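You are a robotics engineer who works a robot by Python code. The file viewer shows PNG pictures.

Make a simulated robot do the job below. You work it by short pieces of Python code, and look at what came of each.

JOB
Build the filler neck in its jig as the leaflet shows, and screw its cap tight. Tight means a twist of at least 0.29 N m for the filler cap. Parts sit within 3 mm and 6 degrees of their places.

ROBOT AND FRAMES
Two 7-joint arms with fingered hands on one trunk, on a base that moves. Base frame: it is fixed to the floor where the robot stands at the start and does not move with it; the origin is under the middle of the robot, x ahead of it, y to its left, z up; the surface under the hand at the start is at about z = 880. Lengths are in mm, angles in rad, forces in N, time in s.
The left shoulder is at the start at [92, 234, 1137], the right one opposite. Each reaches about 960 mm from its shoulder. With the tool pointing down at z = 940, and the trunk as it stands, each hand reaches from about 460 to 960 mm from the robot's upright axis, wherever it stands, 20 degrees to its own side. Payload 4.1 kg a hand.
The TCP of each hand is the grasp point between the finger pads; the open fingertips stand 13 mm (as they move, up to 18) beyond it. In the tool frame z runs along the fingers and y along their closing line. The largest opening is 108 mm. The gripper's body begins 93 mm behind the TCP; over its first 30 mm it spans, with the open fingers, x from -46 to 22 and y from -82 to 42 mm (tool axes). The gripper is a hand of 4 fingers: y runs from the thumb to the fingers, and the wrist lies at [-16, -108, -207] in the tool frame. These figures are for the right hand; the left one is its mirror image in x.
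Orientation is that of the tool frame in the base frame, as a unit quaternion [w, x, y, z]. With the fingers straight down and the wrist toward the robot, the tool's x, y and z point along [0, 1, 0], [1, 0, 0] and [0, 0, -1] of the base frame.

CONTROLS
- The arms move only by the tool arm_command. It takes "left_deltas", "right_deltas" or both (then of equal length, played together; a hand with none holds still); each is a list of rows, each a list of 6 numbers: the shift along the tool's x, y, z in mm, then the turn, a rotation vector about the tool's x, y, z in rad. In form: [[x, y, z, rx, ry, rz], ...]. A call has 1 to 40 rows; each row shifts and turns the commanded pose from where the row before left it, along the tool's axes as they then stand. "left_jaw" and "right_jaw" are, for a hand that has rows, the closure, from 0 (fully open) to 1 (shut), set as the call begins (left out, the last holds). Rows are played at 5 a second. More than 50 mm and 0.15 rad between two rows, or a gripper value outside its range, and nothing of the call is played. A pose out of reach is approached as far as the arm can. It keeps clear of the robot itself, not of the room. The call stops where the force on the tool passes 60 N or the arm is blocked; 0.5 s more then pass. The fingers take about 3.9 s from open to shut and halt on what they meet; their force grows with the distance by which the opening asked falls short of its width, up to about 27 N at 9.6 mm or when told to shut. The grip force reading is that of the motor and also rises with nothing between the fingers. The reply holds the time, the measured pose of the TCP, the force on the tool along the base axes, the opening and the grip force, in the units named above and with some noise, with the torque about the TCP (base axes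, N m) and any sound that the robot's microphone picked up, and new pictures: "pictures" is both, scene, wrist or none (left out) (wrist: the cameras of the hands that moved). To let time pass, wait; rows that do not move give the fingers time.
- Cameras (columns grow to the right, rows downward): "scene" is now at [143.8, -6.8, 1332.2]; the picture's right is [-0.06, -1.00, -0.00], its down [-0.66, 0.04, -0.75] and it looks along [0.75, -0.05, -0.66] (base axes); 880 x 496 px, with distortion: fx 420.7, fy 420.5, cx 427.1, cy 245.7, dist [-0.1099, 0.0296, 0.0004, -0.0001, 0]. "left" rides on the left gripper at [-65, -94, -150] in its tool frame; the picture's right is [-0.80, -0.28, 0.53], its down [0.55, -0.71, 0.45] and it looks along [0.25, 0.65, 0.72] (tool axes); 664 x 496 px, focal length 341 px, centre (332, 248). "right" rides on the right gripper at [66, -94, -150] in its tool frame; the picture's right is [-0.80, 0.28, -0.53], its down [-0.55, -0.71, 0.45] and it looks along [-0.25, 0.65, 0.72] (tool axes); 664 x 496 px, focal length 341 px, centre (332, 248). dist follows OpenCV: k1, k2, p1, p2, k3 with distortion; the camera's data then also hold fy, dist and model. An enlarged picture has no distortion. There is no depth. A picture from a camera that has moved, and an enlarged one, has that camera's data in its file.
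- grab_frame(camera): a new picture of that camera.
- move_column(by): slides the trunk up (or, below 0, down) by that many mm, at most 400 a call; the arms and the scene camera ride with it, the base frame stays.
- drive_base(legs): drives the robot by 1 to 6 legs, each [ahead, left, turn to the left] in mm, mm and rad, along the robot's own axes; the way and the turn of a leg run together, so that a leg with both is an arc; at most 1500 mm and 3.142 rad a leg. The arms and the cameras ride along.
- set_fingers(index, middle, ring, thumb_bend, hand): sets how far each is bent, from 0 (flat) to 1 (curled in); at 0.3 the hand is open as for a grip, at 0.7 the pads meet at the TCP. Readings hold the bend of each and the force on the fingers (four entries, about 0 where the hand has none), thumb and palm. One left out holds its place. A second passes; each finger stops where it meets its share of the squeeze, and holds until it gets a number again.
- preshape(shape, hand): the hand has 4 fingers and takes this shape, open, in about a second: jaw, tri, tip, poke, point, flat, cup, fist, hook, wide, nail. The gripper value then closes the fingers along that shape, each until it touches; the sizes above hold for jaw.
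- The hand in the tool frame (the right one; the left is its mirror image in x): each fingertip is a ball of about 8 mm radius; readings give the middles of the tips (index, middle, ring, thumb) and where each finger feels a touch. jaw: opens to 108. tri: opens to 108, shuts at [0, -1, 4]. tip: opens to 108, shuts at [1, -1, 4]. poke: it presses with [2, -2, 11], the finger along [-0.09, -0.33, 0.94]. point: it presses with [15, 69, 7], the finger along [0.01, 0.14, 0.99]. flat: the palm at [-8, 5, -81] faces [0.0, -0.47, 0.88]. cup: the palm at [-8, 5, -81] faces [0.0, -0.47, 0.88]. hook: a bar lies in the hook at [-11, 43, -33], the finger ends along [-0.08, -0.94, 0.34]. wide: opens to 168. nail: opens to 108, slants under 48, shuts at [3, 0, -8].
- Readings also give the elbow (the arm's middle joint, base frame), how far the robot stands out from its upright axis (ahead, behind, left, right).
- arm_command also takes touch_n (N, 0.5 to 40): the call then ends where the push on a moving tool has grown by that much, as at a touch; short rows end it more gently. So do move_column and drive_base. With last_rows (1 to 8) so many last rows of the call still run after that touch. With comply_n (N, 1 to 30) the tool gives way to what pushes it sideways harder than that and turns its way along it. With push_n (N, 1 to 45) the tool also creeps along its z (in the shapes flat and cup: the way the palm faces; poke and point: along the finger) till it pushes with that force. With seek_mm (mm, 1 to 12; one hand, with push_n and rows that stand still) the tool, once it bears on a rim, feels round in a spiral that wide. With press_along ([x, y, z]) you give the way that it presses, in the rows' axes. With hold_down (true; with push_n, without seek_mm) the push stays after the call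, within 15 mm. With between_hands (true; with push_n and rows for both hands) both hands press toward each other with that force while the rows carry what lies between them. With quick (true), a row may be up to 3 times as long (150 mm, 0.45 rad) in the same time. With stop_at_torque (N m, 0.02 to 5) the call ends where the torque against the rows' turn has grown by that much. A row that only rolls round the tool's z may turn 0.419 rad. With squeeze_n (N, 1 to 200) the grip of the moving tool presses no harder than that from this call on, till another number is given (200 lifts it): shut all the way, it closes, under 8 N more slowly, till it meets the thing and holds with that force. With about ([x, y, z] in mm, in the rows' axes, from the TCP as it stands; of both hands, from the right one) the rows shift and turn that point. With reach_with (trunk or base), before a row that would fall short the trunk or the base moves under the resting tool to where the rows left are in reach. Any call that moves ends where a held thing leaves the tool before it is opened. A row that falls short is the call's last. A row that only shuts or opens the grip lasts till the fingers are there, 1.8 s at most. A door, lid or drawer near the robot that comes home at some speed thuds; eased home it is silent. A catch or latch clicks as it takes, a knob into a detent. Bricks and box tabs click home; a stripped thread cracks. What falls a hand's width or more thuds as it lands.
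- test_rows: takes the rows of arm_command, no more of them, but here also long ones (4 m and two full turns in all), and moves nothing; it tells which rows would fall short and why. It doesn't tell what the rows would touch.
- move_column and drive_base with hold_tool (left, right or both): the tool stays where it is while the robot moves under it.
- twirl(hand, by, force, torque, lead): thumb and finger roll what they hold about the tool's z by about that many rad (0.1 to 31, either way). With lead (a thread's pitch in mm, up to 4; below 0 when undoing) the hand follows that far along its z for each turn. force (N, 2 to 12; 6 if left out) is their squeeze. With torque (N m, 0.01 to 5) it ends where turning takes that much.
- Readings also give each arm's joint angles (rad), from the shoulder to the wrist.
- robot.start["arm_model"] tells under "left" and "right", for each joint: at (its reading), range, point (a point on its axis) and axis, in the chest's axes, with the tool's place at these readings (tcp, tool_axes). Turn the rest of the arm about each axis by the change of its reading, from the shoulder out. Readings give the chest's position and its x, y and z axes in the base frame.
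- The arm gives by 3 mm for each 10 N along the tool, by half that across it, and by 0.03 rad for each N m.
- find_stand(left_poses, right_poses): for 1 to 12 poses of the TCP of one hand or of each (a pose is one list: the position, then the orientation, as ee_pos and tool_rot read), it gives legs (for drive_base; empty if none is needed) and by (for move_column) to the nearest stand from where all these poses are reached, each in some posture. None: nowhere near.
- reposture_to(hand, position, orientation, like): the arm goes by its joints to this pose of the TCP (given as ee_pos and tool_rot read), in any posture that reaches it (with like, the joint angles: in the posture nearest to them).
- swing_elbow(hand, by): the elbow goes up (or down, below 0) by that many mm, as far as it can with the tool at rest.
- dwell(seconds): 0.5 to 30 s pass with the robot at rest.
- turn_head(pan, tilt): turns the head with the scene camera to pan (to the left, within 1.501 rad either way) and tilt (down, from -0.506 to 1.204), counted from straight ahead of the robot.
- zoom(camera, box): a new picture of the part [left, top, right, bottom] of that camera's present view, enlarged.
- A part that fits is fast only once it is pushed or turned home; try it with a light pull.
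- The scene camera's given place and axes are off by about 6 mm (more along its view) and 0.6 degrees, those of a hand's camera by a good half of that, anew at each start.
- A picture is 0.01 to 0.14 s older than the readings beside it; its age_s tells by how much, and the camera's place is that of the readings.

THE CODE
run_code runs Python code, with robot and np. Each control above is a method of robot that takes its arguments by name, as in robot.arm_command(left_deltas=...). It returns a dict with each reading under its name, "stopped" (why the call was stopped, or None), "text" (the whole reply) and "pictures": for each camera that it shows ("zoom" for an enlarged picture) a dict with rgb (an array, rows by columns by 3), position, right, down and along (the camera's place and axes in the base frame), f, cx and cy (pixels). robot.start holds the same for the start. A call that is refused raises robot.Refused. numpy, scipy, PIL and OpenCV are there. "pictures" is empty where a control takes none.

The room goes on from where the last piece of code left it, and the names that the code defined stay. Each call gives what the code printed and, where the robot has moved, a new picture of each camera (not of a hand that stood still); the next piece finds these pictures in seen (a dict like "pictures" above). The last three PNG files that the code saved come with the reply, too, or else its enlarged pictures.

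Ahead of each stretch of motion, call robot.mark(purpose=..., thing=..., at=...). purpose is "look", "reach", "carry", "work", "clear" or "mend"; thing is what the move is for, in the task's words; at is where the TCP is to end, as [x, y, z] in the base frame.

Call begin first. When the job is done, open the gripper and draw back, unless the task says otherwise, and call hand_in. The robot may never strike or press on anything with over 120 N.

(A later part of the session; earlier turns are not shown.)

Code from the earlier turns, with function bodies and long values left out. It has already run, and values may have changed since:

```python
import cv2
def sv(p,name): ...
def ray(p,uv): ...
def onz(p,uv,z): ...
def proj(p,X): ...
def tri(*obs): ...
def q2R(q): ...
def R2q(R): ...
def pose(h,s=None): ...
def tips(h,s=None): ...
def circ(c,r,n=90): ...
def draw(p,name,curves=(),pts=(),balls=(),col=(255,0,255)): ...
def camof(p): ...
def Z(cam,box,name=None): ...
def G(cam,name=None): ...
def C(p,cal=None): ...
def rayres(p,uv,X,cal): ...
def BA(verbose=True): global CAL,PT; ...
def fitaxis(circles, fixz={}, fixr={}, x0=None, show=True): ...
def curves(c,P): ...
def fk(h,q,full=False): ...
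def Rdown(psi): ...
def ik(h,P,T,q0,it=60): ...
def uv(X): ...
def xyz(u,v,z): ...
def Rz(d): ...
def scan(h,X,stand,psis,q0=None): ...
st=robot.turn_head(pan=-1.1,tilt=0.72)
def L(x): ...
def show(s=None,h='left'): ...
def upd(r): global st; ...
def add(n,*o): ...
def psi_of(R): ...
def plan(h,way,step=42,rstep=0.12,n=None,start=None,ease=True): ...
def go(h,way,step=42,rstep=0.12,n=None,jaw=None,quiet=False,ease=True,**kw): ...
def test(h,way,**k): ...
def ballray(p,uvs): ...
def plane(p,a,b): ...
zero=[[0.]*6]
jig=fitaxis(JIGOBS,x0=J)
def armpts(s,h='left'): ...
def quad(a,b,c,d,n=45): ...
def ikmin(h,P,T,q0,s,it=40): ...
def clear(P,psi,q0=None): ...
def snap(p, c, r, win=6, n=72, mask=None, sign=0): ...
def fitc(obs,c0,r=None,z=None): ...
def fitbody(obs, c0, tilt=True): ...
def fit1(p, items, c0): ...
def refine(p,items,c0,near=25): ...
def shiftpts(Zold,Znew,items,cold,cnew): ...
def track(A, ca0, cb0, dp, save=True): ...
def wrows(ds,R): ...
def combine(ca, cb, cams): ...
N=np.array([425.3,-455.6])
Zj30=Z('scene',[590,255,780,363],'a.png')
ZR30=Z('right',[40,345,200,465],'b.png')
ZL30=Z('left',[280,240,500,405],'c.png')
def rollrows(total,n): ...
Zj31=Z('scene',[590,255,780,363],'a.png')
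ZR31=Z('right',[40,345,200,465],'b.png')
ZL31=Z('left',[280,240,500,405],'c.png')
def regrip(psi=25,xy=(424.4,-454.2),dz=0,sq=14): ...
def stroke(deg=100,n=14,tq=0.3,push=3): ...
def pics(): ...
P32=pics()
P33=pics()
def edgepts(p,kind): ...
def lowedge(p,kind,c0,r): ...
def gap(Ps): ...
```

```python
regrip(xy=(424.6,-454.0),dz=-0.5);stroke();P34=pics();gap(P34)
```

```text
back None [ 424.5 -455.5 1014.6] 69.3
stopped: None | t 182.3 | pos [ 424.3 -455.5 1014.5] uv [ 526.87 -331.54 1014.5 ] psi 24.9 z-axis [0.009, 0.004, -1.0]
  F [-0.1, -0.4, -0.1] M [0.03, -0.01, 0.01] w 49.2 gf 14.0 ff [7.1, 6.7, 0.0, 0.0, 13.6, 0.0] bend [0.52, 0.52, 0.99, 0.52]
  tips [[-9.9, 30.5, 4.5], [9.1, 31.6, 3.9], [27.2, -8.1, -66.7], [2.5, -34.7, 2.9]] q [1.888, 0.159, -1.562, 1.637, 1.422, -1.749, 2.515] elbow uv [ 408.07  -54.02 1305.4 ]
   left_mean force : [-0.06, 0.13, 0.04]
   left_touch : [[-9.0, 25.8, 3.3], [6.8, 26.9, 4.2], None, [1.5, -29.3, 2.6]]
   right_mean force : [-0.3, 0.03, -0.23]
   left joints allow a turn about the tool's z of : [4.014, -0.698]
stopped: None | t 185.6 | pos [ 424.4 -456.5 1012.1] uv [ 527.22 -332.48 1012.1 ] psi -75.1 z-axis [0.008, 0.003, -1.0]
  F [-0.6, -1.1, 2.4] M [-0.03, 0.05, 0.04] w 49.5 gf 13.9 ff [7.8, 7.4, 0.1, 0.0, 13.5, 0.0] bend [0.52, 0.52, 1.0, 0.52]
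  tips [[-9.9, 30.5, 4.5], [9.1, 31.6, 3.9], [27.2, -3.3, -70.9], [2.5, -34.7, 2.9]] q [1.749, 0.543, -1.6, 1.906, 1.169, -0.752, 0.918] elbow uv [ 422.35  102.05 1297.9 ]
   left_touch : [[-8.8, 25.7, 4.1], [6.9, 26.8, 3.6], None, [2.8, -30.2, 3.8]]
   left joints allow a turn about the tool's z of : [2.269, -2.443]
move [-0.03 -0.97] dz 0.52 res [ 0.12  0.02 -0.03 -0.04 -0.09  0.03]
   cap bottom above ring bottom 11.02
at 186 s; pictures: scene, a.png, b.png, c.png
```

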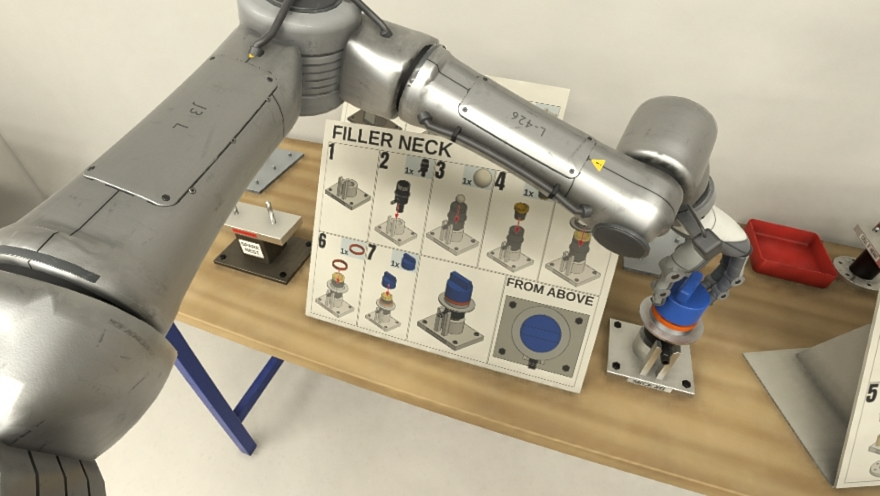

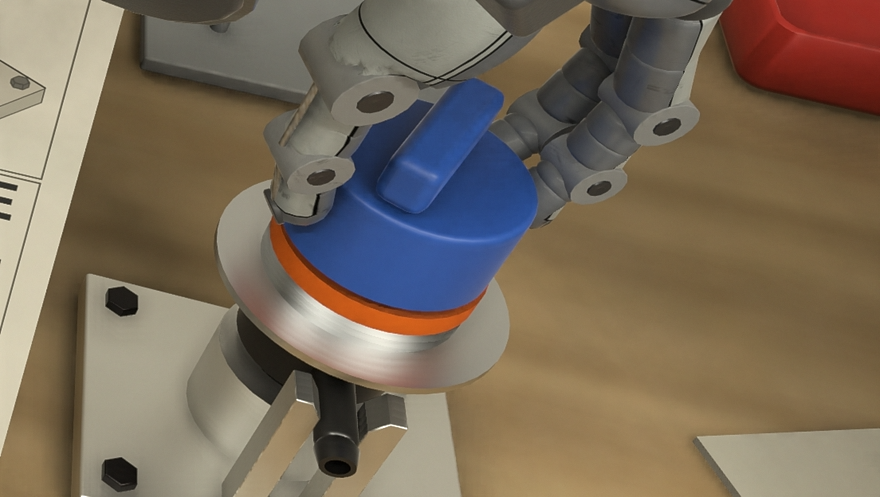

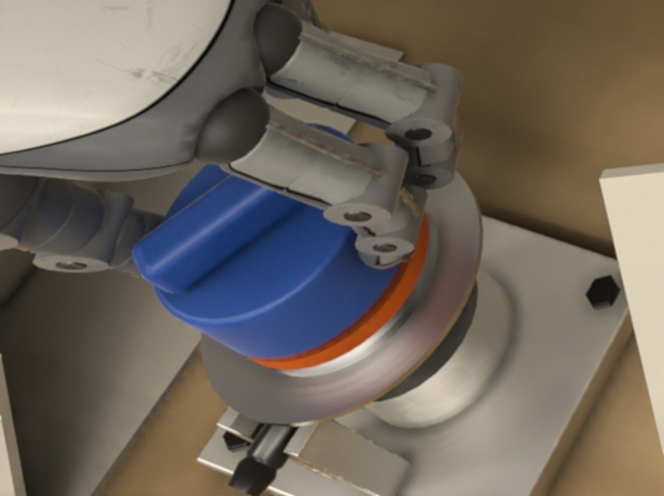

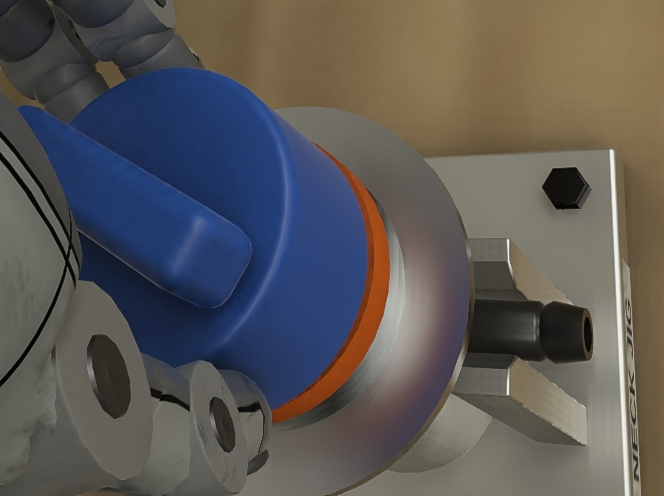

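```python
regrip(xy=(424.8,-453.6),dz=-0.5);stroke(tq=0.2);P35=pics();gap(P35)
```

```text
back None [ 425.  -451.4 1011.6] 68.5
stopped: None | t 192.6 | pos [ 423.8 -452.9 1010.8] uv [ 525.72 -329.16 1010.8 ] psi 25.1 z-axis [0.001, -0.006, -1.0]
  F [0.6, 0.9, -0.6] M [0.01, -0.04, 0.03] w 49.4 gf 14.0 ff [6.8, 6.4, 0.0, 0.1, 12.6, 0.1] bend [0.51, 0.53, 0.99, 0.52]
  tips [[-10.0, 33.8, 5.0], [9.9, 30.4, 4.1], [27.0, -7.2, -65.5], [2.9, -35.6, 3.1]] q [1.873, 0.171, -1.559, 1.656, 1.414, -1.747, 2.525] elbow uv [ 410.05  -47.81 1300.5 ]
   left_mean force : [-0.01, 0.03, -0.11]
   left_touch : [[-7.9, 28.0, 4.8], [8.9, 26.1, 4.0], None, [0.5, -30.5, 2.8]]
   right_mean force : [-0.09, -0.15, 0.09]
   left joints allow a turn about the tool's z of : [4.014, -0.698]
stopped: None | t 195.9 | pos [ 423.2 -452.8 1010.1] uv [ 525.11 -329.21 1010.1 ] psi -75.3 z-axis [0.006, -0.003, -1.0]
  F [0.9, -1.8, 2.0] M [-0.14, -0.08, 0.02] w 50.1 gf 14.3 ff [8.1, 7.7, 0.0, 0.1, 12.4, 0.1] bend [0.51, 0.53, 1.0, 0.53]
  tips [[-8.6, 33.0, 3.1], [9.9, 30.4, 4.1], [27.1, -5.0, -71.2], [2.9, -35.6, 3.1]] q [1.742, 0.55, -1.607, 1.918, 1.145, -0.744, 0.934] elbow uv [ 422.93  104.17 1295.5 ]
   left_touch : [[-6.9, 28.3, 3.3], [8.6, 26.6, 4.1], None, [0.9, -28.5, 3.4]]
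   left joints allow a turn about the tool's z of : [2.269, -2.443]
move [ 0.92 -1.14] dz 0.04 res [ 0.25  0.25 -0.16 -0.05 -0.08 -0.2 ]
   cap bottom above ring bottom 10.54
at 196 s; pictures: scene, left, a.png, b.png, c.png
```

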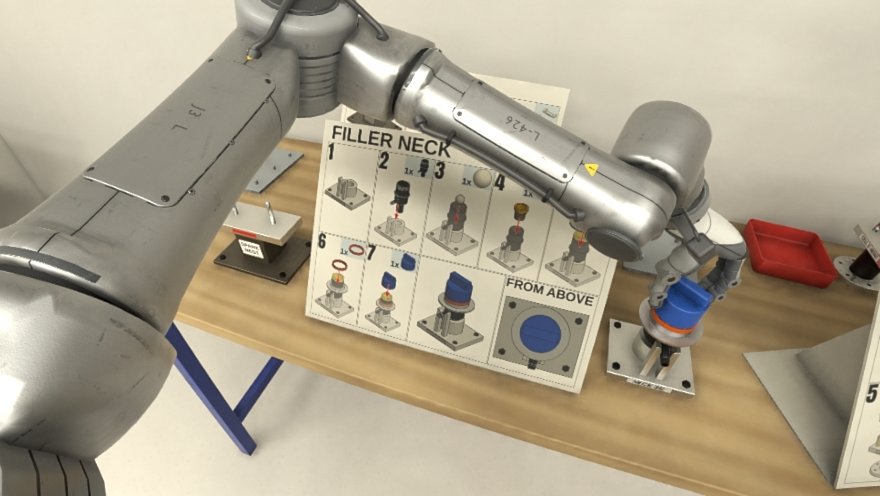

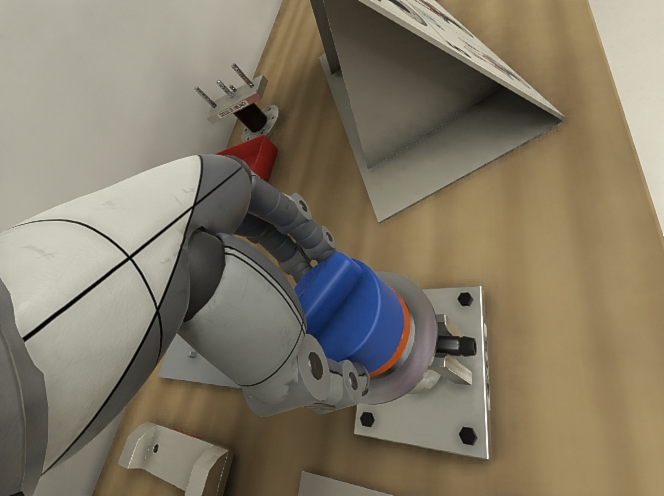

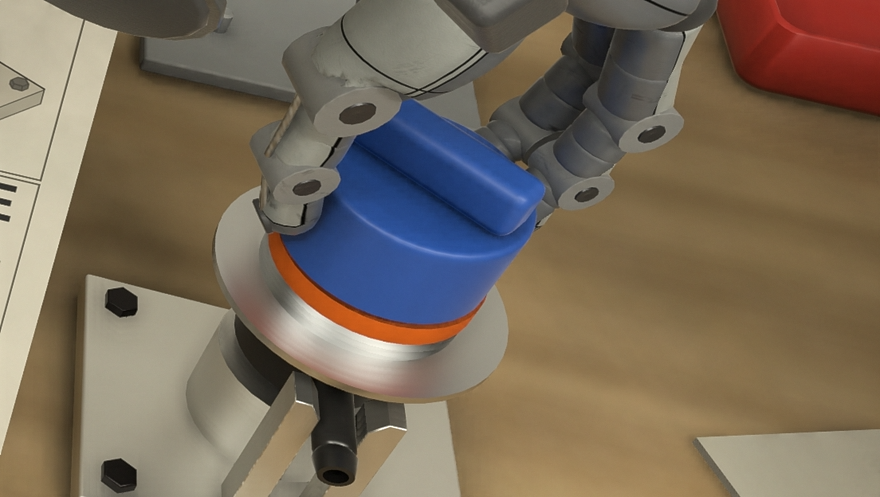

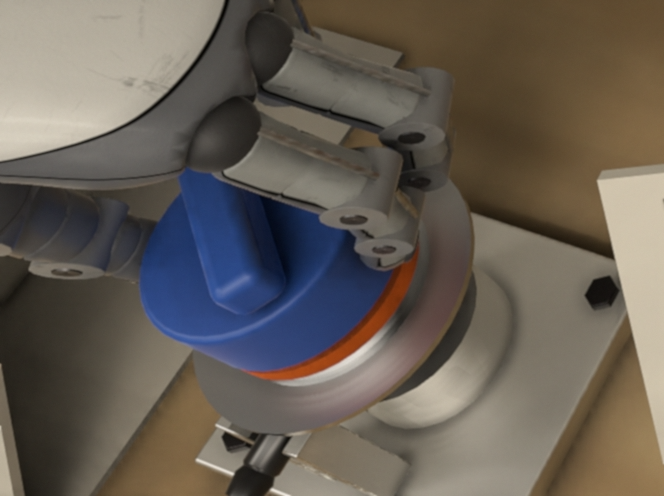

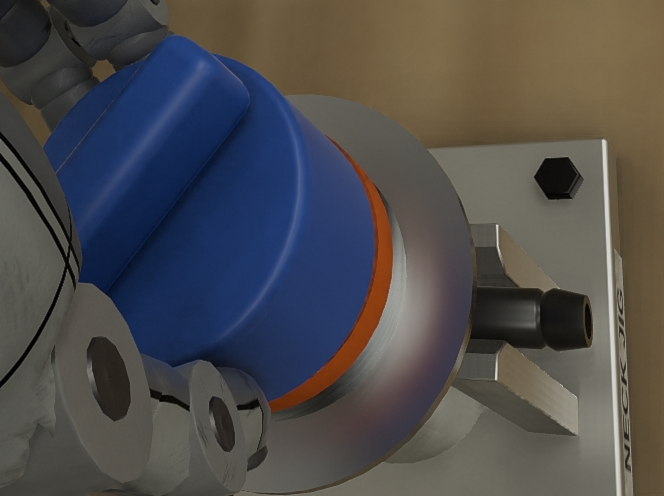

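```python
regrip(xy=(425.3,-454.3),dz=0);stroke(tq=0.2);P36=pics();gap(P36)
```

```text
back None [ 425.7 -454.3 1010.1] 68.4
stopped: None | t 202.8 | pos [ 424.2 -453.8 1010. ] uv [ 526.34 -329.93 1010.  ] psi 25.1 z-axis [-0.002, -0.006, -1.0]
  F [0.5, 0.9, 0.9] M [0.07, -0.04, 0.05] w 49.7 gf 14.1 ff [6.3, 7.1, 0.1, 0.1, 13.6, 0.0] bend [0.51, 0.52, 1.0, 0.53]
  tips [[-8.8, 32.6, 5.5], [9.2, 32.1, 4.2], [27.4, -6.8, -68.3], [3.0, -34.5, 3.1]] q [1.864, 0.168, -1.552, 1.648, 1.407, -1.751, 2.52] elbow uv [ 410.54  -46.95 1300.  ]
   left_mean force : [0.03, 0.07, 0.28]
   left_touch : [[-8.4, 26.7, 5.3], [7.8, 27.4, 4.3], None, [3.6, -29.2, 2.3]]
   right_mean force : [0.1, 0.04, 0.05]
   left joints allow a turn about the tool's z of : [4.014, -0.698]
stopped: None | t 206.1 | pos [ 423.9 -454.1 1008.9] uv [ 526.12 -330.29 1008.9 ] psi -75.2 z-axis [-0.001, -0.006, -1.0]
  F [-0.1, -1.2, 3.0] M [-0.04, -0.03, 0.07] w 49.7 gf 14.0 ff [6.7, 7.6, 0.0, 0.0, 13.1, 0.0] bend [0.51, 0.52, 1.0, 0.52]
  tips [[-8.6, 31.7, 4.7], [9.2, 32.1, 4.2], [27.6, -3.7, -70.4], [3.0, -34.5, 3.1]] q [1.733, 0.548, -1.6, 1.911, 1.152, -0.744, 0.925] elbow uv [ 423.25  105.7  1294.5 ]
   left_touch : [[-8.6, 26.7, 5.2], [7.1, 27.4, 3.8], None, [2.7, -29.9, 3.4]]
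   left joints allow a turn about the tool's z of : [2.269, -2.443]
move [ 0.07 -1.16] dz -1.25 res [-0.1   0.18 -0.15  0.05  0.24 -0.23]
   cap bottom above ring bottom 9.25
at 206 s; pictures: scene, a.png, b.png, c.png
```

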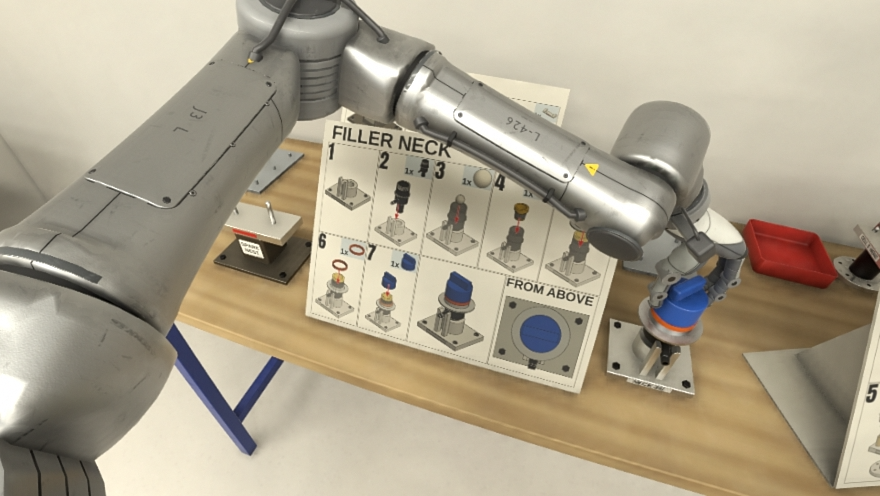

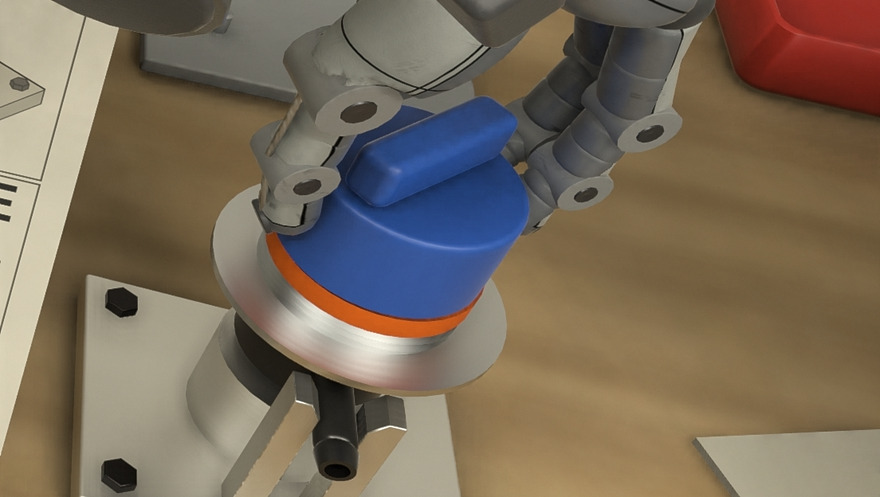

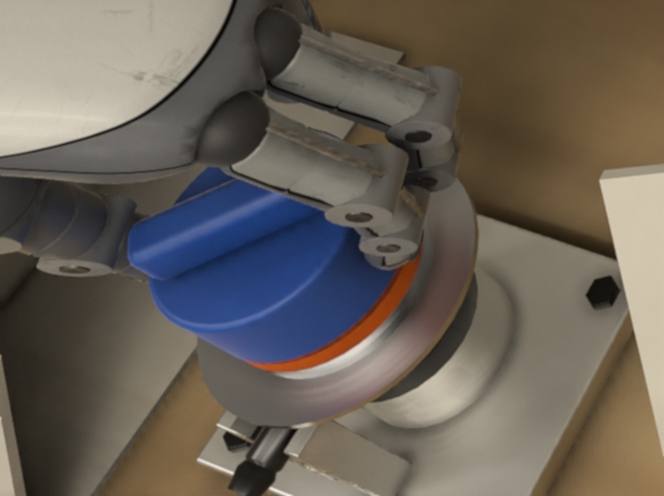

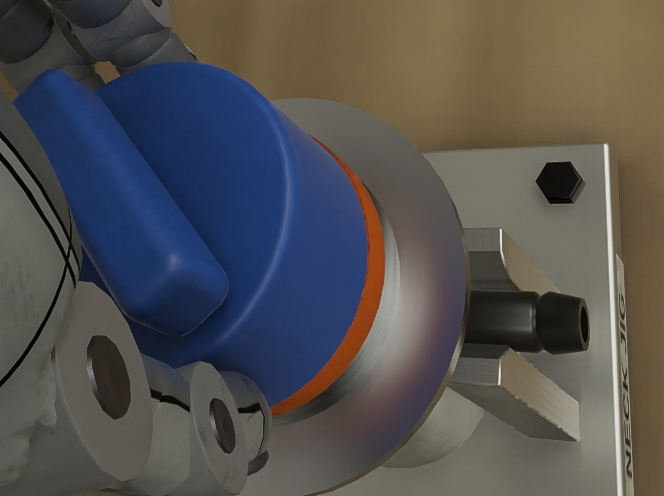

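```python
regrip(xy=(425.3,-454.4),dz=0);stroke(tq=0.2,n=16);P37=pics();gap(P37)
```

```text
back None [ 424.3 -453.3 1008.6] 69.2
stopped: None | t 213.0 | pos [ 423.8 -453.2 1008.7] uv [ 525.8  -329.45 1008.7 ] psi 25.2 z-axis [-0.002, 0.001, -1.0]
  F [0.5, -0.5, -0.3] M [0.0, 0.01, -0.01] w 49.0 gf 13.2 ff [6.8, 6.0, 0.0, 0.1, 13.6, 0.0] bend [0.52, 0.53, 1.0, 0.53]
  tips [[-9.7, 31.7, 4.6], [10.1, 31.3, 3.8], [27.2, -7.5, -66.9], [2.8, -34.6, 2.8]] q [1.861, 0.162, -1.552, 1.641, 1.405, -1.761, 2.517] elbow uv [ 408.48  -50.5  1295.7 ]
   left_mean force : [0.14, 0.06, 0.19]
   left_touch : [[-8.2, 25.8, 3.5], [8.4, 26.0, 4.1], None, [2.7, -28.4, 3.1]]
   right_mean force : [0.12, 0.02, 0.05]
   left joints allow a turn about the tool's z of : [4.014, -0.698]
stopped: None | t 216.8 | pos [ 423.8 -454.  1007.1] uv [ 526.   -330.22 1007.1 ] psi -74.6 z-axis [-0.001, -0.004, -1.0]
  F [0.5, -1.8, 2.0] M [-0.15, -0.05, 0.04] w 49.2 gf 14.2 ff [7.3, 8.0, 0.0, 0.1, 13.1, 0.0] bend [0.52, 0.53, 1.0, 0.52]
  tips [[-10.5, 32.0, 4.9], [10.1, 31.3, 3.8], [27.3, -3.7, -71.2], [2.8, -34.6, 2.8]] q [1.73, 0.545, -1.599, 1.909, 1.15, -0.752, 0.93] elbow uv [ 421.34  104.68 1290.1 ]
   left_touch : [[-9.0, 26.7, 4.9], [8.0, 26.4, 4.1], None, [2.3, -29.6, 2.5]]
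   left joints allow a turn about the tool's z of : [2.269, -2.443]
move [ 0.45 -1.04] dz -1.86 res [ 0.14  0.32 -0.05  0.02 -0.09 -0.34]
   cap bottom above ring bottom 8.64
at 217 s; pictures: scene, a.png, b.png, c.png
```

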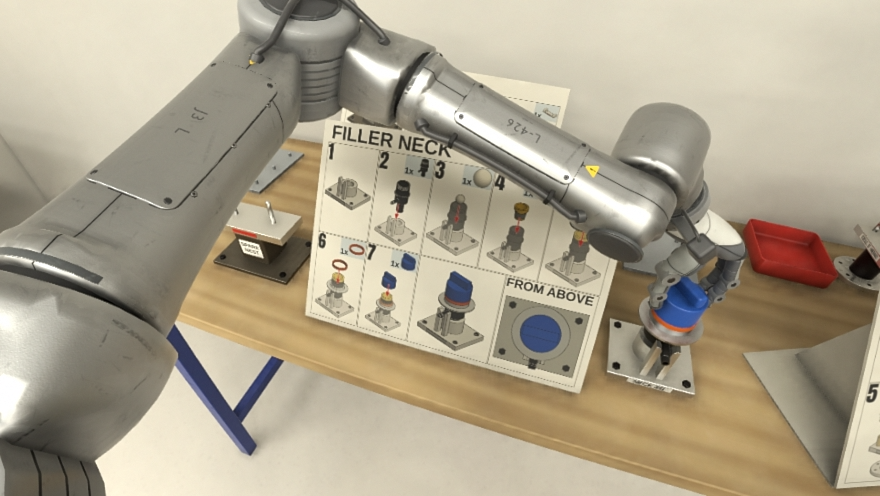

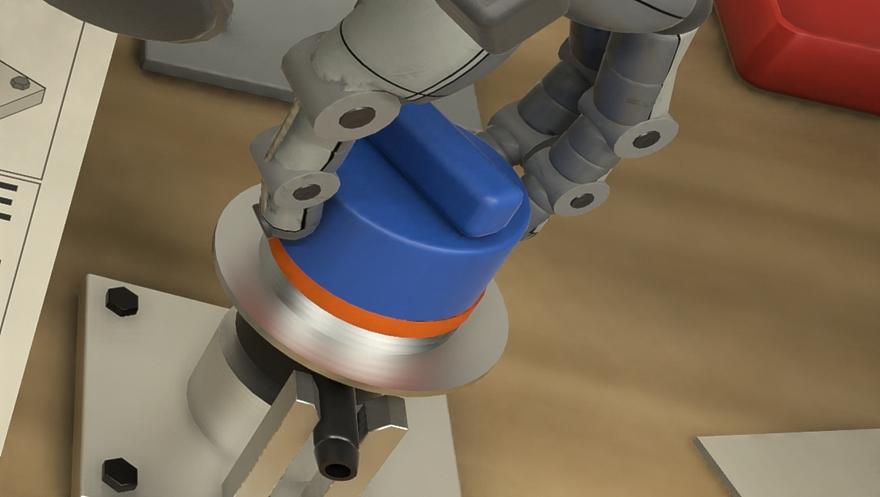

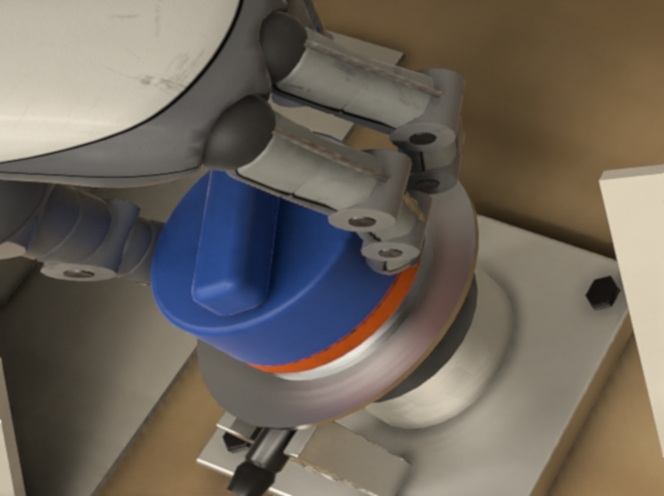

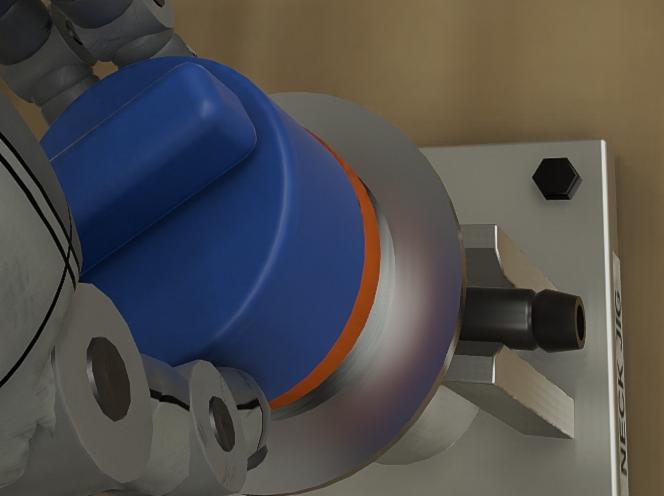

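```python
regrip(xy=(425.6,-454.8),dz=0,sq=16);stroke(tq=0.22,n=20);P38=pics();gap(P38)
```

```text
back None [ 426.9 -454.9 1005.5] 68.9
stopped: None | t 223.9 | pos [ 425.4 -456.3 1005.4] uv [ 528.14 -332.03 1005.4 ] psi 24.8 z-axis [0.004, -0.005, -1.0]
  F [-0.3, -1.1, 0.3] M [0.01, 0.03, 0.04] w 49.1 gf 16.1 ff [7.3, 7.8, 0.0, 0.0, 15.4, 0.0] bend [0.53, 0.52, 1.0, 0.51]
  tips [[-9.6, 30.0, 4.4], [8.4, 32.8, 4.1], [27.6, -7.3, -67.9], [2.7, -36.1, 3.1]] q [1.857, 0.161, -1.557, 1.641, 1.393, -1.749, 2.515] elbow uv [ 409.66  -51.01 1294.8 ]
   left_mean force : [-0.28, -0.11, 0.27]
   left_touch : [[-7.4, 26.1, 4.0], [7.9, 27.0, 4.7], None, [4.1, -29.5, 2.4]]
   right_mean force : [0.02, -0.05, 0.05]
   left joints allow a turn about the tool's z of : [4.014, -0.698]
stopped: stopped in row 11 (left hand): the torque grew by the amount asked; the commanded pose is now the measured one | t 226.5 | pos [ 425.3 -457.  1005.8] uv [ 528.22 -332.74 1005.8 ] psi -20.2 z-axis [0.004, -0.002, -1.0]
  F [-0.7, -1.1, 0.6] M [0.0, -0.02, 0.1] w 48.8 gf 16.0 ff [7.7, 8.0, 0.0, 0.0, 16.1, 0.0] bend [0.53, 0.52, 1.0, 0.54]
  tips [[-9.6, 30.0, 4.4], [10.0, 32.4, 4.0], [27.9, -3.7, -70.5], [2.7, -36.1, 3.1]] q [1.792, 0.361, -1.6, 1.904, 1.04, -1.379, 1.948] elbow uv [ 423.07   29.1  1293.6 ]
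   left_touch : [[-8.8, 25.6, 4.6], [8.8, 27.3, 4.4], None, [4.3, -29.7, 3.1]]
   left joints allow a turn about the tool's z of : [3.142, -1.571]
   stopped in row 11 (left hand) : the torque grew by the amount asked; the commanded pose is now the measured one
move [-0.11 -1.2 ] dz -2.3 res [-0.02  0.03 -0.15 -0.05  0.17  0.02]
   cap bottom above ring bottom 8.2
at 226 s; pictures: scene, left, a.png, b.png, c.png
```

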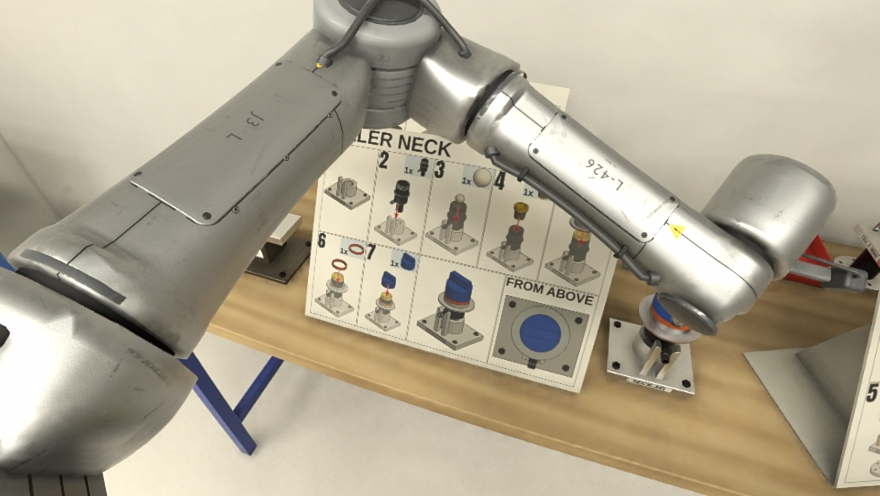

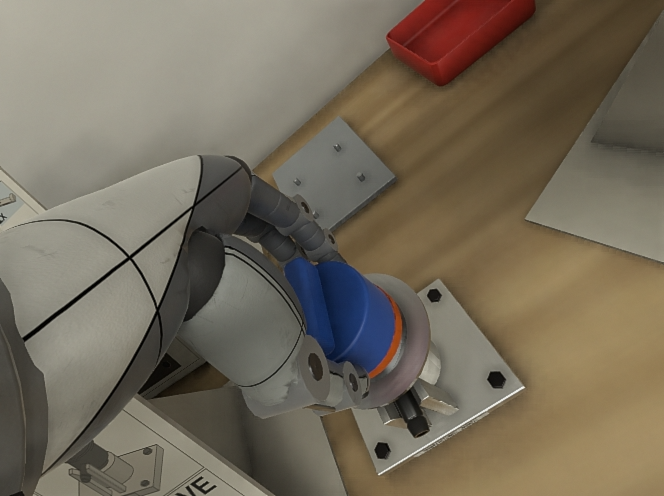

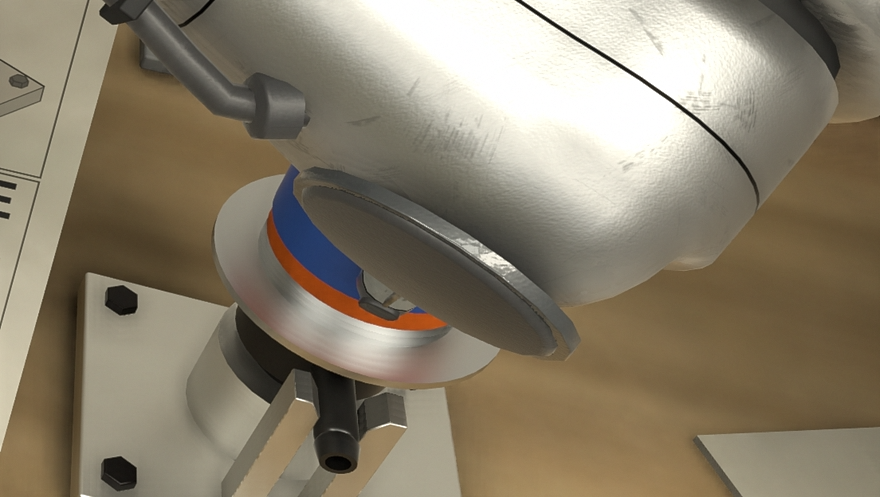

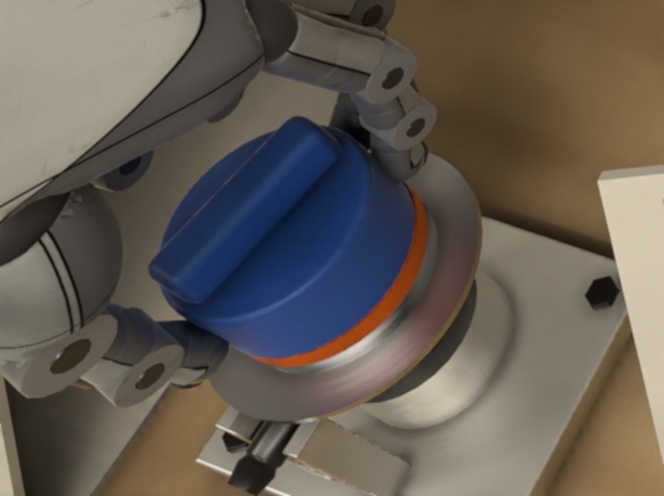

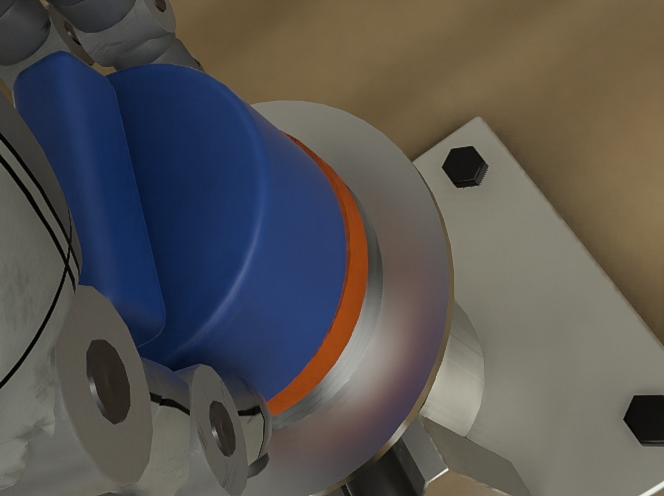

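```python
robot.mark(purpose='work',thing='filler cap',at=L(pose('left')[0]))
for i in range(7):
    upd(robot.arm_command(left_deltas=[[0,0,0.01,0,0,0.02]]*4,stop_at_torque=0.35,squeeze_n=20))
    p,R=pose('left');print(i,st['stopped'],round(psi_of(R),1),p,'F',st['left_contact_force'],'M',st['left_moment'],st['left_finger forces'],st.get('left_touch'),[l for l in st['text'].split('\n') if 'sound' in l or 'hear' in l])
    if st['stopped'] or st['left_moment'][2]>0.37: break
P39=pics()
```

```text
0 stopped in row 4 (left hand): the torque grew by the amount asked; the commanded pose is now the measured one -23.0 [ 424.5 -458.2 1004.4] F [-0.3, -1.6, 0.2] M [0.02, 0.0, 0.3] [9.9, 9.1, 0.0, 0.0, 20.2, 0.1] [[-8.2, 26.1, 4.5], [8.7, 26.9, 4.2], None, [4.1, -30.7, 3.1]] []
at 228 s; pictures: scene, a.png, b.png, c.png
```

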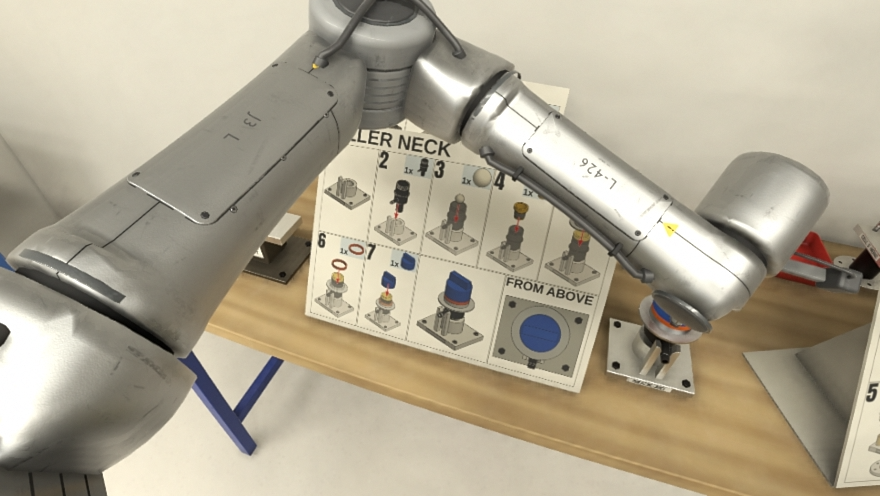

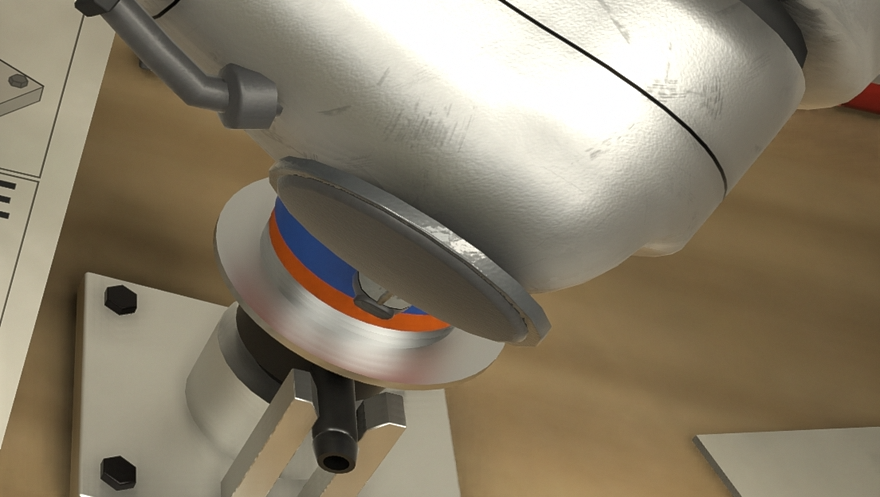

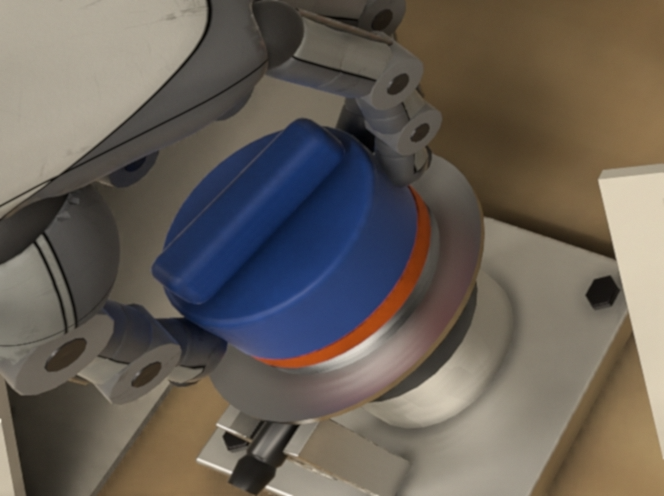

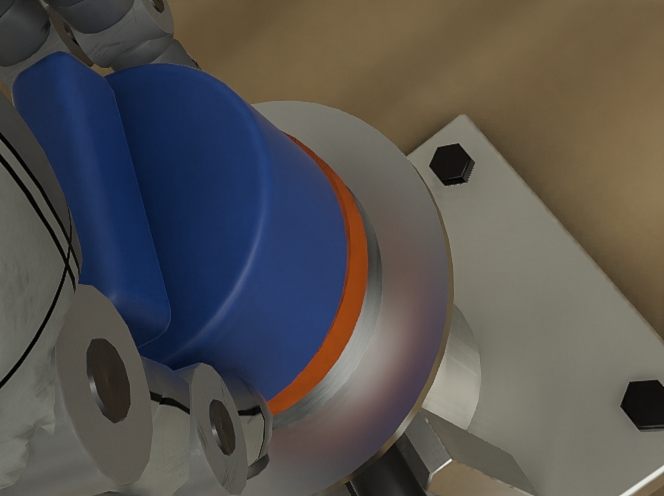

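```python
print(st['text'][-700:])
ms=[]
for i in range(3):
    upd(robot.dwell(seconds=0.5));ms.append(st['left_moment'])
print(ms,st['left_mean force'])
```

```text
, 0.0, 0.0, 0.1, 0.0, 0.0]
right_fingertips: [[9.0, 60.7, 3.8], [-9.0, 62.1, 4.4], [-27.7, 61.7, -0.4], [-7.1, -60.1, 1.9]]
right_joint angles: [0.932, 1.482, -0.229, 1.239, -1.232, 1.489, -2.843]
right_elbow: [-12.8, -784.2, 1242.8]
left joints allow a turn about the tool's z of: [3.142, -1.571]
trunk travel left (down, up): [-698.0, 242.0]
robot x, y, heading: [-81.5, -154.9, -0.256]
stands out: [676.0, 289.0, 301.0, 696.0]
chest position: [-78.8, -156.4, 1190.9]
chest axes: [[0.9667, -0.2558, -0.0038], [0.2558, 0.9667, 0.0031], [0.0029, -0.004, 1.0]]
head pan, tilt: [0.351, 0.721]
stopped in row 4 (left hand): the torque grew by the amount asked; the commanded pose is now the measured one
[[-0.02, 0.03, 0.31], [-0.01, 0.02, 0.33], [0.0, 0.06, 0.31]] [-1.9, -1.96, 0.2]
at 230 s; pictures: scene
```

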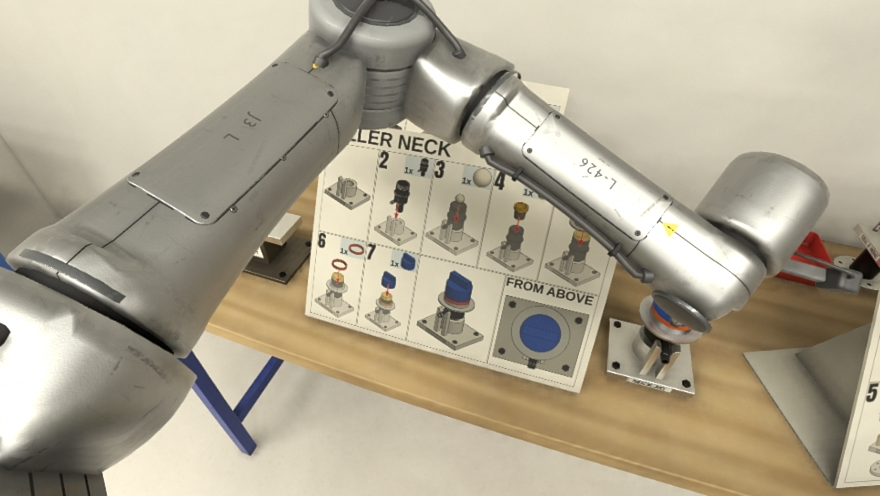

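```python
upd(robot.arm_command(left_deltas=[[0,0,0,0,0,0.007]]*3+zero*2,stop_at_torque=0.3));show()
ms=[st['left_moment']]
for i in range(2):
    upd(robot.dwell(seconds=0.5));ms.append(st['left_moment'])
print(ms)
```

```text
stopped: None | t 231.7 | pos [ 425.  -458.1 1005.1] uv [ 528.21 -333.88 1005.1 ] psi -24.2 z-axis [0.002, 0.001, -1.0]
  F [-1.4, -1.7, -0.9] M [0.01, -0.02, 0.41] w 47.0 gf 20.7 ff [10.0, 10.4, 0.0, 0.0, 19.9, 0.0] bend [0.53, 0.52, 1.0, 0.55]
  tips [[-8.1, 30.2, 3.7], [9.4, 31.7, 3.4], [27.9, -3.7, -70.5], [2.7, -36.1, 3.1]] q [1.785, 0.374, -1.599, 1.909, 1.023, -1.34, 1.885] elbow uv [ 424.63   35.72 1292.6 ]
   left_mean force : [-0.66, -1.96, -0.09]
   left_touch : [[-7.7, 26.5, 3.8], [8.4, 27.8, 3.9], None, [3.3, -29.5, 2.8]]
   right_mean force : [0.22, 0.01, 0.07]
   left joints allow a turn about the tool's z of : [3.142, -1.571]
[[0.01, -0.02, 0.41], [0.02, -0.02, 0.43], [0.03, -0.01, 0.43]]
at 233 s; pictures: scene
```

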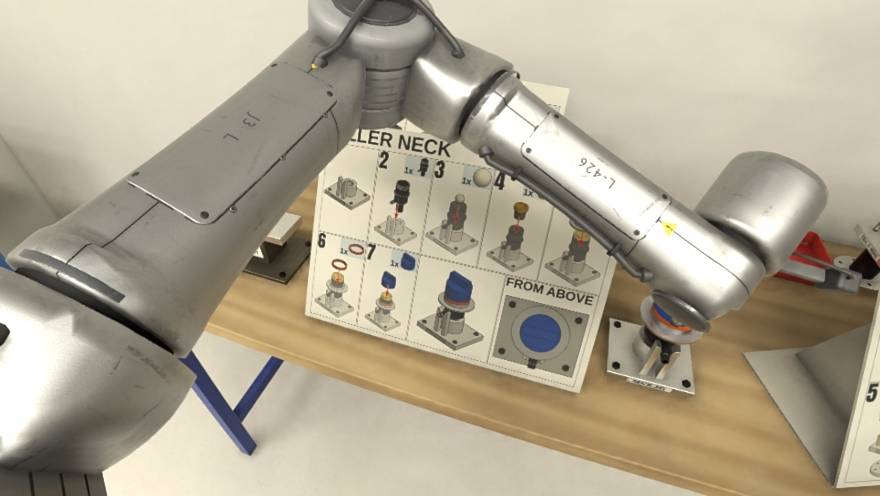

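```python
p,R=pose('left');end=xyz(560,-320,1225)
robot.mark(purpose='clear',thing='filler cap',at=L(end))
upd(robot.arm_command(left_deltas=zero*2,left_jaw=0.33));show()
assert max(st['left_finger forces'])<1
go('left',[(p+[0,0,70],R),(end,-18)],step=36,jaw=0.15);upd(robot.dwell(seconds=1.0))
Zj40=Z('scene',[580,262,790,380],'a.png');ZR40=Z('right',[50,350,210,470],'b.png')
L40=G('left');c=proj(C(L40),[*N,980])[0];print(c)
ZL40=Z('left',[c[0]-75,min(c[1]-56,383),c[0]+75,min(c[1]+56,495)],'c.png')
```

```text
stopped: None | t 234.3 | pos [ 423.2 -457.9 1005.3] uv [ 526.42 -334.14 1005.3 ] psi -24.9 z-axis [-0.001, 0.002, -1.0]
  F [-0.3, -0.4, 0.4] M [0.01, 0.01, 0.01] w 72.2 gf 0.1 ff [0.0, 0.0, 0.0, 0.0, 0.0, 0.1] bend [0.43, 0.43, 0.95, 0.44]
  tips [[-9.9, 44.3, 4.4], [9.5, 43.3, 4.2], [27.0, -8.3, -60.5], [5.3, -45.4, 3.2]] q [1.784, 0.379, -1.599, 1.913, 1.019, -1.332, 1.874] elbow uv [ 427.25   39.11 1291.8 ]
   left_mean force : [-0.29, -0.49, 0.16]
   right_mean force : [0.06, 0.24, -0.13]
   left joints allow a turn about the tool's z of : [3.142, -1.571]
stopped: None | t 236.5 | pos [ 461.1 -452.  1225.3] uv [ 561.54 -318.73 1225.3 ] psi -18.4 z-axis [0.007, 0.0, -1.0]
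  F [-0.4, 0.7, -0.1] M [-0.03, 0.01, 0.02] w 91.8 gf 0.0 ff [0.0, 0.1, 0.0, 0.1, 0.0, 0.1] bend [0.36, 0.36, 0.95, 0.36]
  tips [[-9.8, 52.7, 5.4], [10.4, 53.2, 4.1], [27.0, -8.3, -60.5], [5.8, -54.1, 2.0]] q [2.059, 0.483, -1.368, 1.695, 1.424, -1.484, 1.618] elbow uv [ 383.99   45.02 1411.3 ]
   left joints allow a turn about the tool's z of : [2.443, -1.047]
[482.95 412.26]
at 238 s; pictures: scene, left, a.png, b.png, c.png
```

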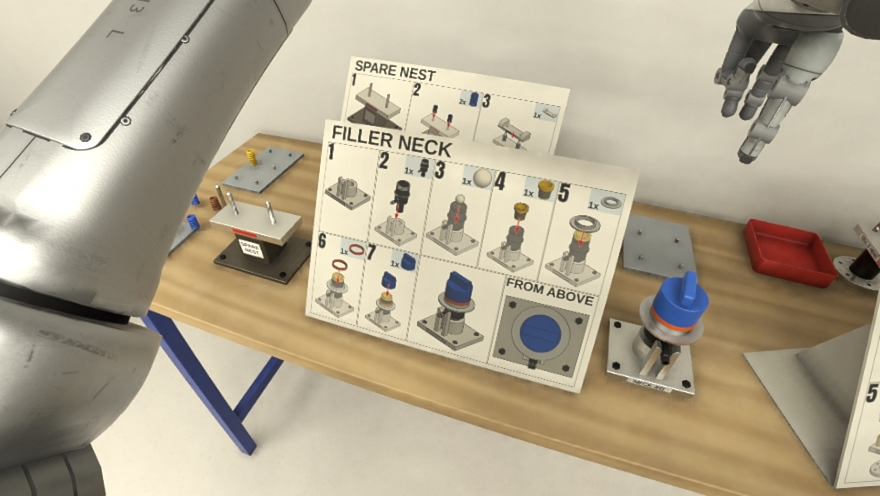

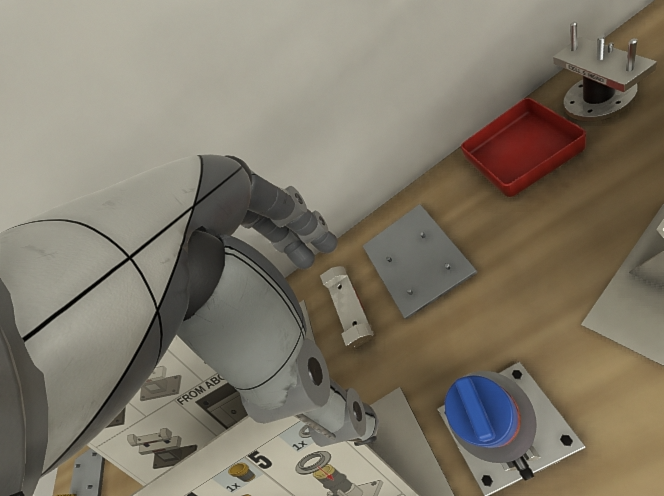

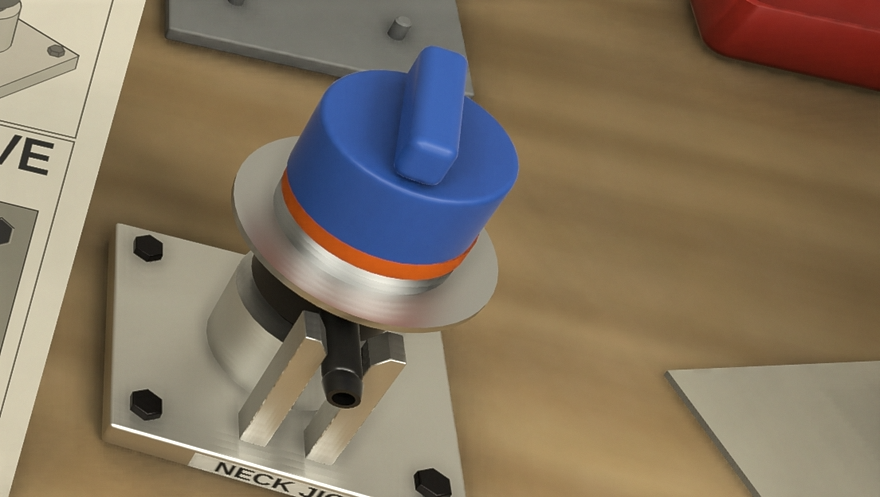

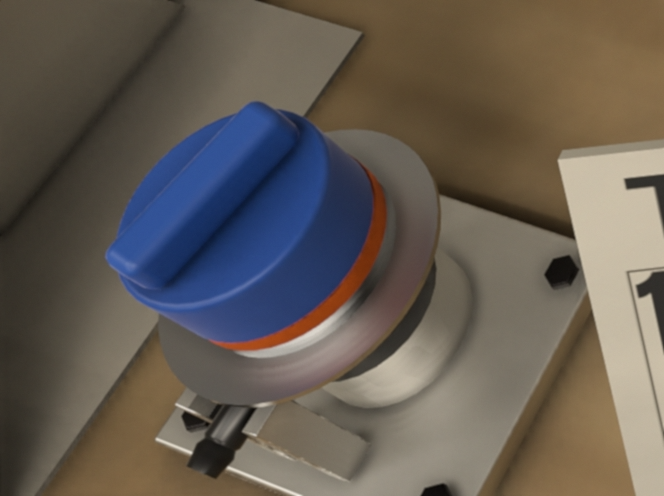

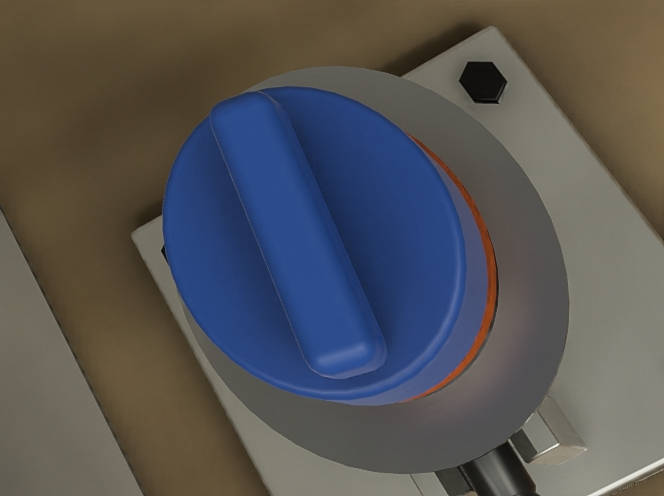

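```python
b1=tri((C(Zj40),(433,480)),(C(ZR40),(436,497)))[0];b2=tri((C(ZR40),(561,270)),(C(ZL40),(482,80)))[0];b3=tri((C(Zj40),(112,425)),(C(ZR40),(156,439)))[0]
print('jig ref shift',b2-PT['jbBR'],b3-PT['jFL'])
sh=(b2-PT['jbBR']+b3-PT['jFL'])/2;Jn=jig[0]+sh[:2];print('jig axis',Jn)
xf=fitbody([(Zj40,[(234,195),(243,163),(270,143),(295,137),(498,270),(490,238),(480,306),(430,327),(350,316),(280,275)],42,0),(ZR40,[(340,130),(385,135),(425,162),(438,210),(420,280),(370,350),(260,403),(190,385),(160,330)],42,0),(ZL40,[(270,76),(335,66),(420,86),(500,145),(555,230),(569,310),(545,400),(480,458),(405,473),(300,445),(215,365)],42,0)],[*N,968])
xc=fitbody([(Zp,lowedge(Zp,'cap',np.r_[425,-456,985.],29.35),29.35,0) for Zp in (Zj40,ZR40)]+[(ZL40,[(163,225),(175,160),(200,122),(300,86),(370,105),(175,280),(215,345),(270,386)],29.05,30)],[*N,985],tilt=False)
xr=fitbody([(Zp,lowedge(Zp,'ring',np.r_[425,-456,977.5],29.55),29.55,0) for Zp in (Zj40,ZR40,ZL40)],[*N,977],tilt=False)
for n,x in (('flange',xf),('ring',xr),('cap',xc)): print(n,'offset',x[:2]-Jn,round(np.linalg.norm(x[:2]-Jn),1))
sp=tri((C(Zj40),(343,399)),(C(ZR40),(204,472)));print(sp,'heading',np.degrees(np.arctan2(*(sp[0][:2]-(Jn+xf[:2])/2)[::-1])))
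```

```text
jig ref shift [-0.96 -1.06 -0.37] [-0.06  0.19 -0.18]
jig axis [ 424.92 -455.48]
body [ 424.49 -456.71  966.59] tilt deg [-0.12  0.29] n 30 mad 0.4
body [ 424.78 -455.73  984.48] tilt deg [0. 0.] n 116 mad 0.19
body [ 424.96 -456.79  976.44] tilt deg [0. 0.] n 117 mad 0.15
flange offset [-0.43 -1.23] 1.3
ring offset [ 0.04 -1.31] 1.3
cap offset [-0.14 -0.25] 0.3
(array([ 369.38, -439.96,  943.3 ]), [0.22436507201388944, 0.22436507201390254]) heading 163.73400432687464
at 238 s; pictures: none, as the robot has not moved
```

Request:
hand_in()

```text
Handed in.
```

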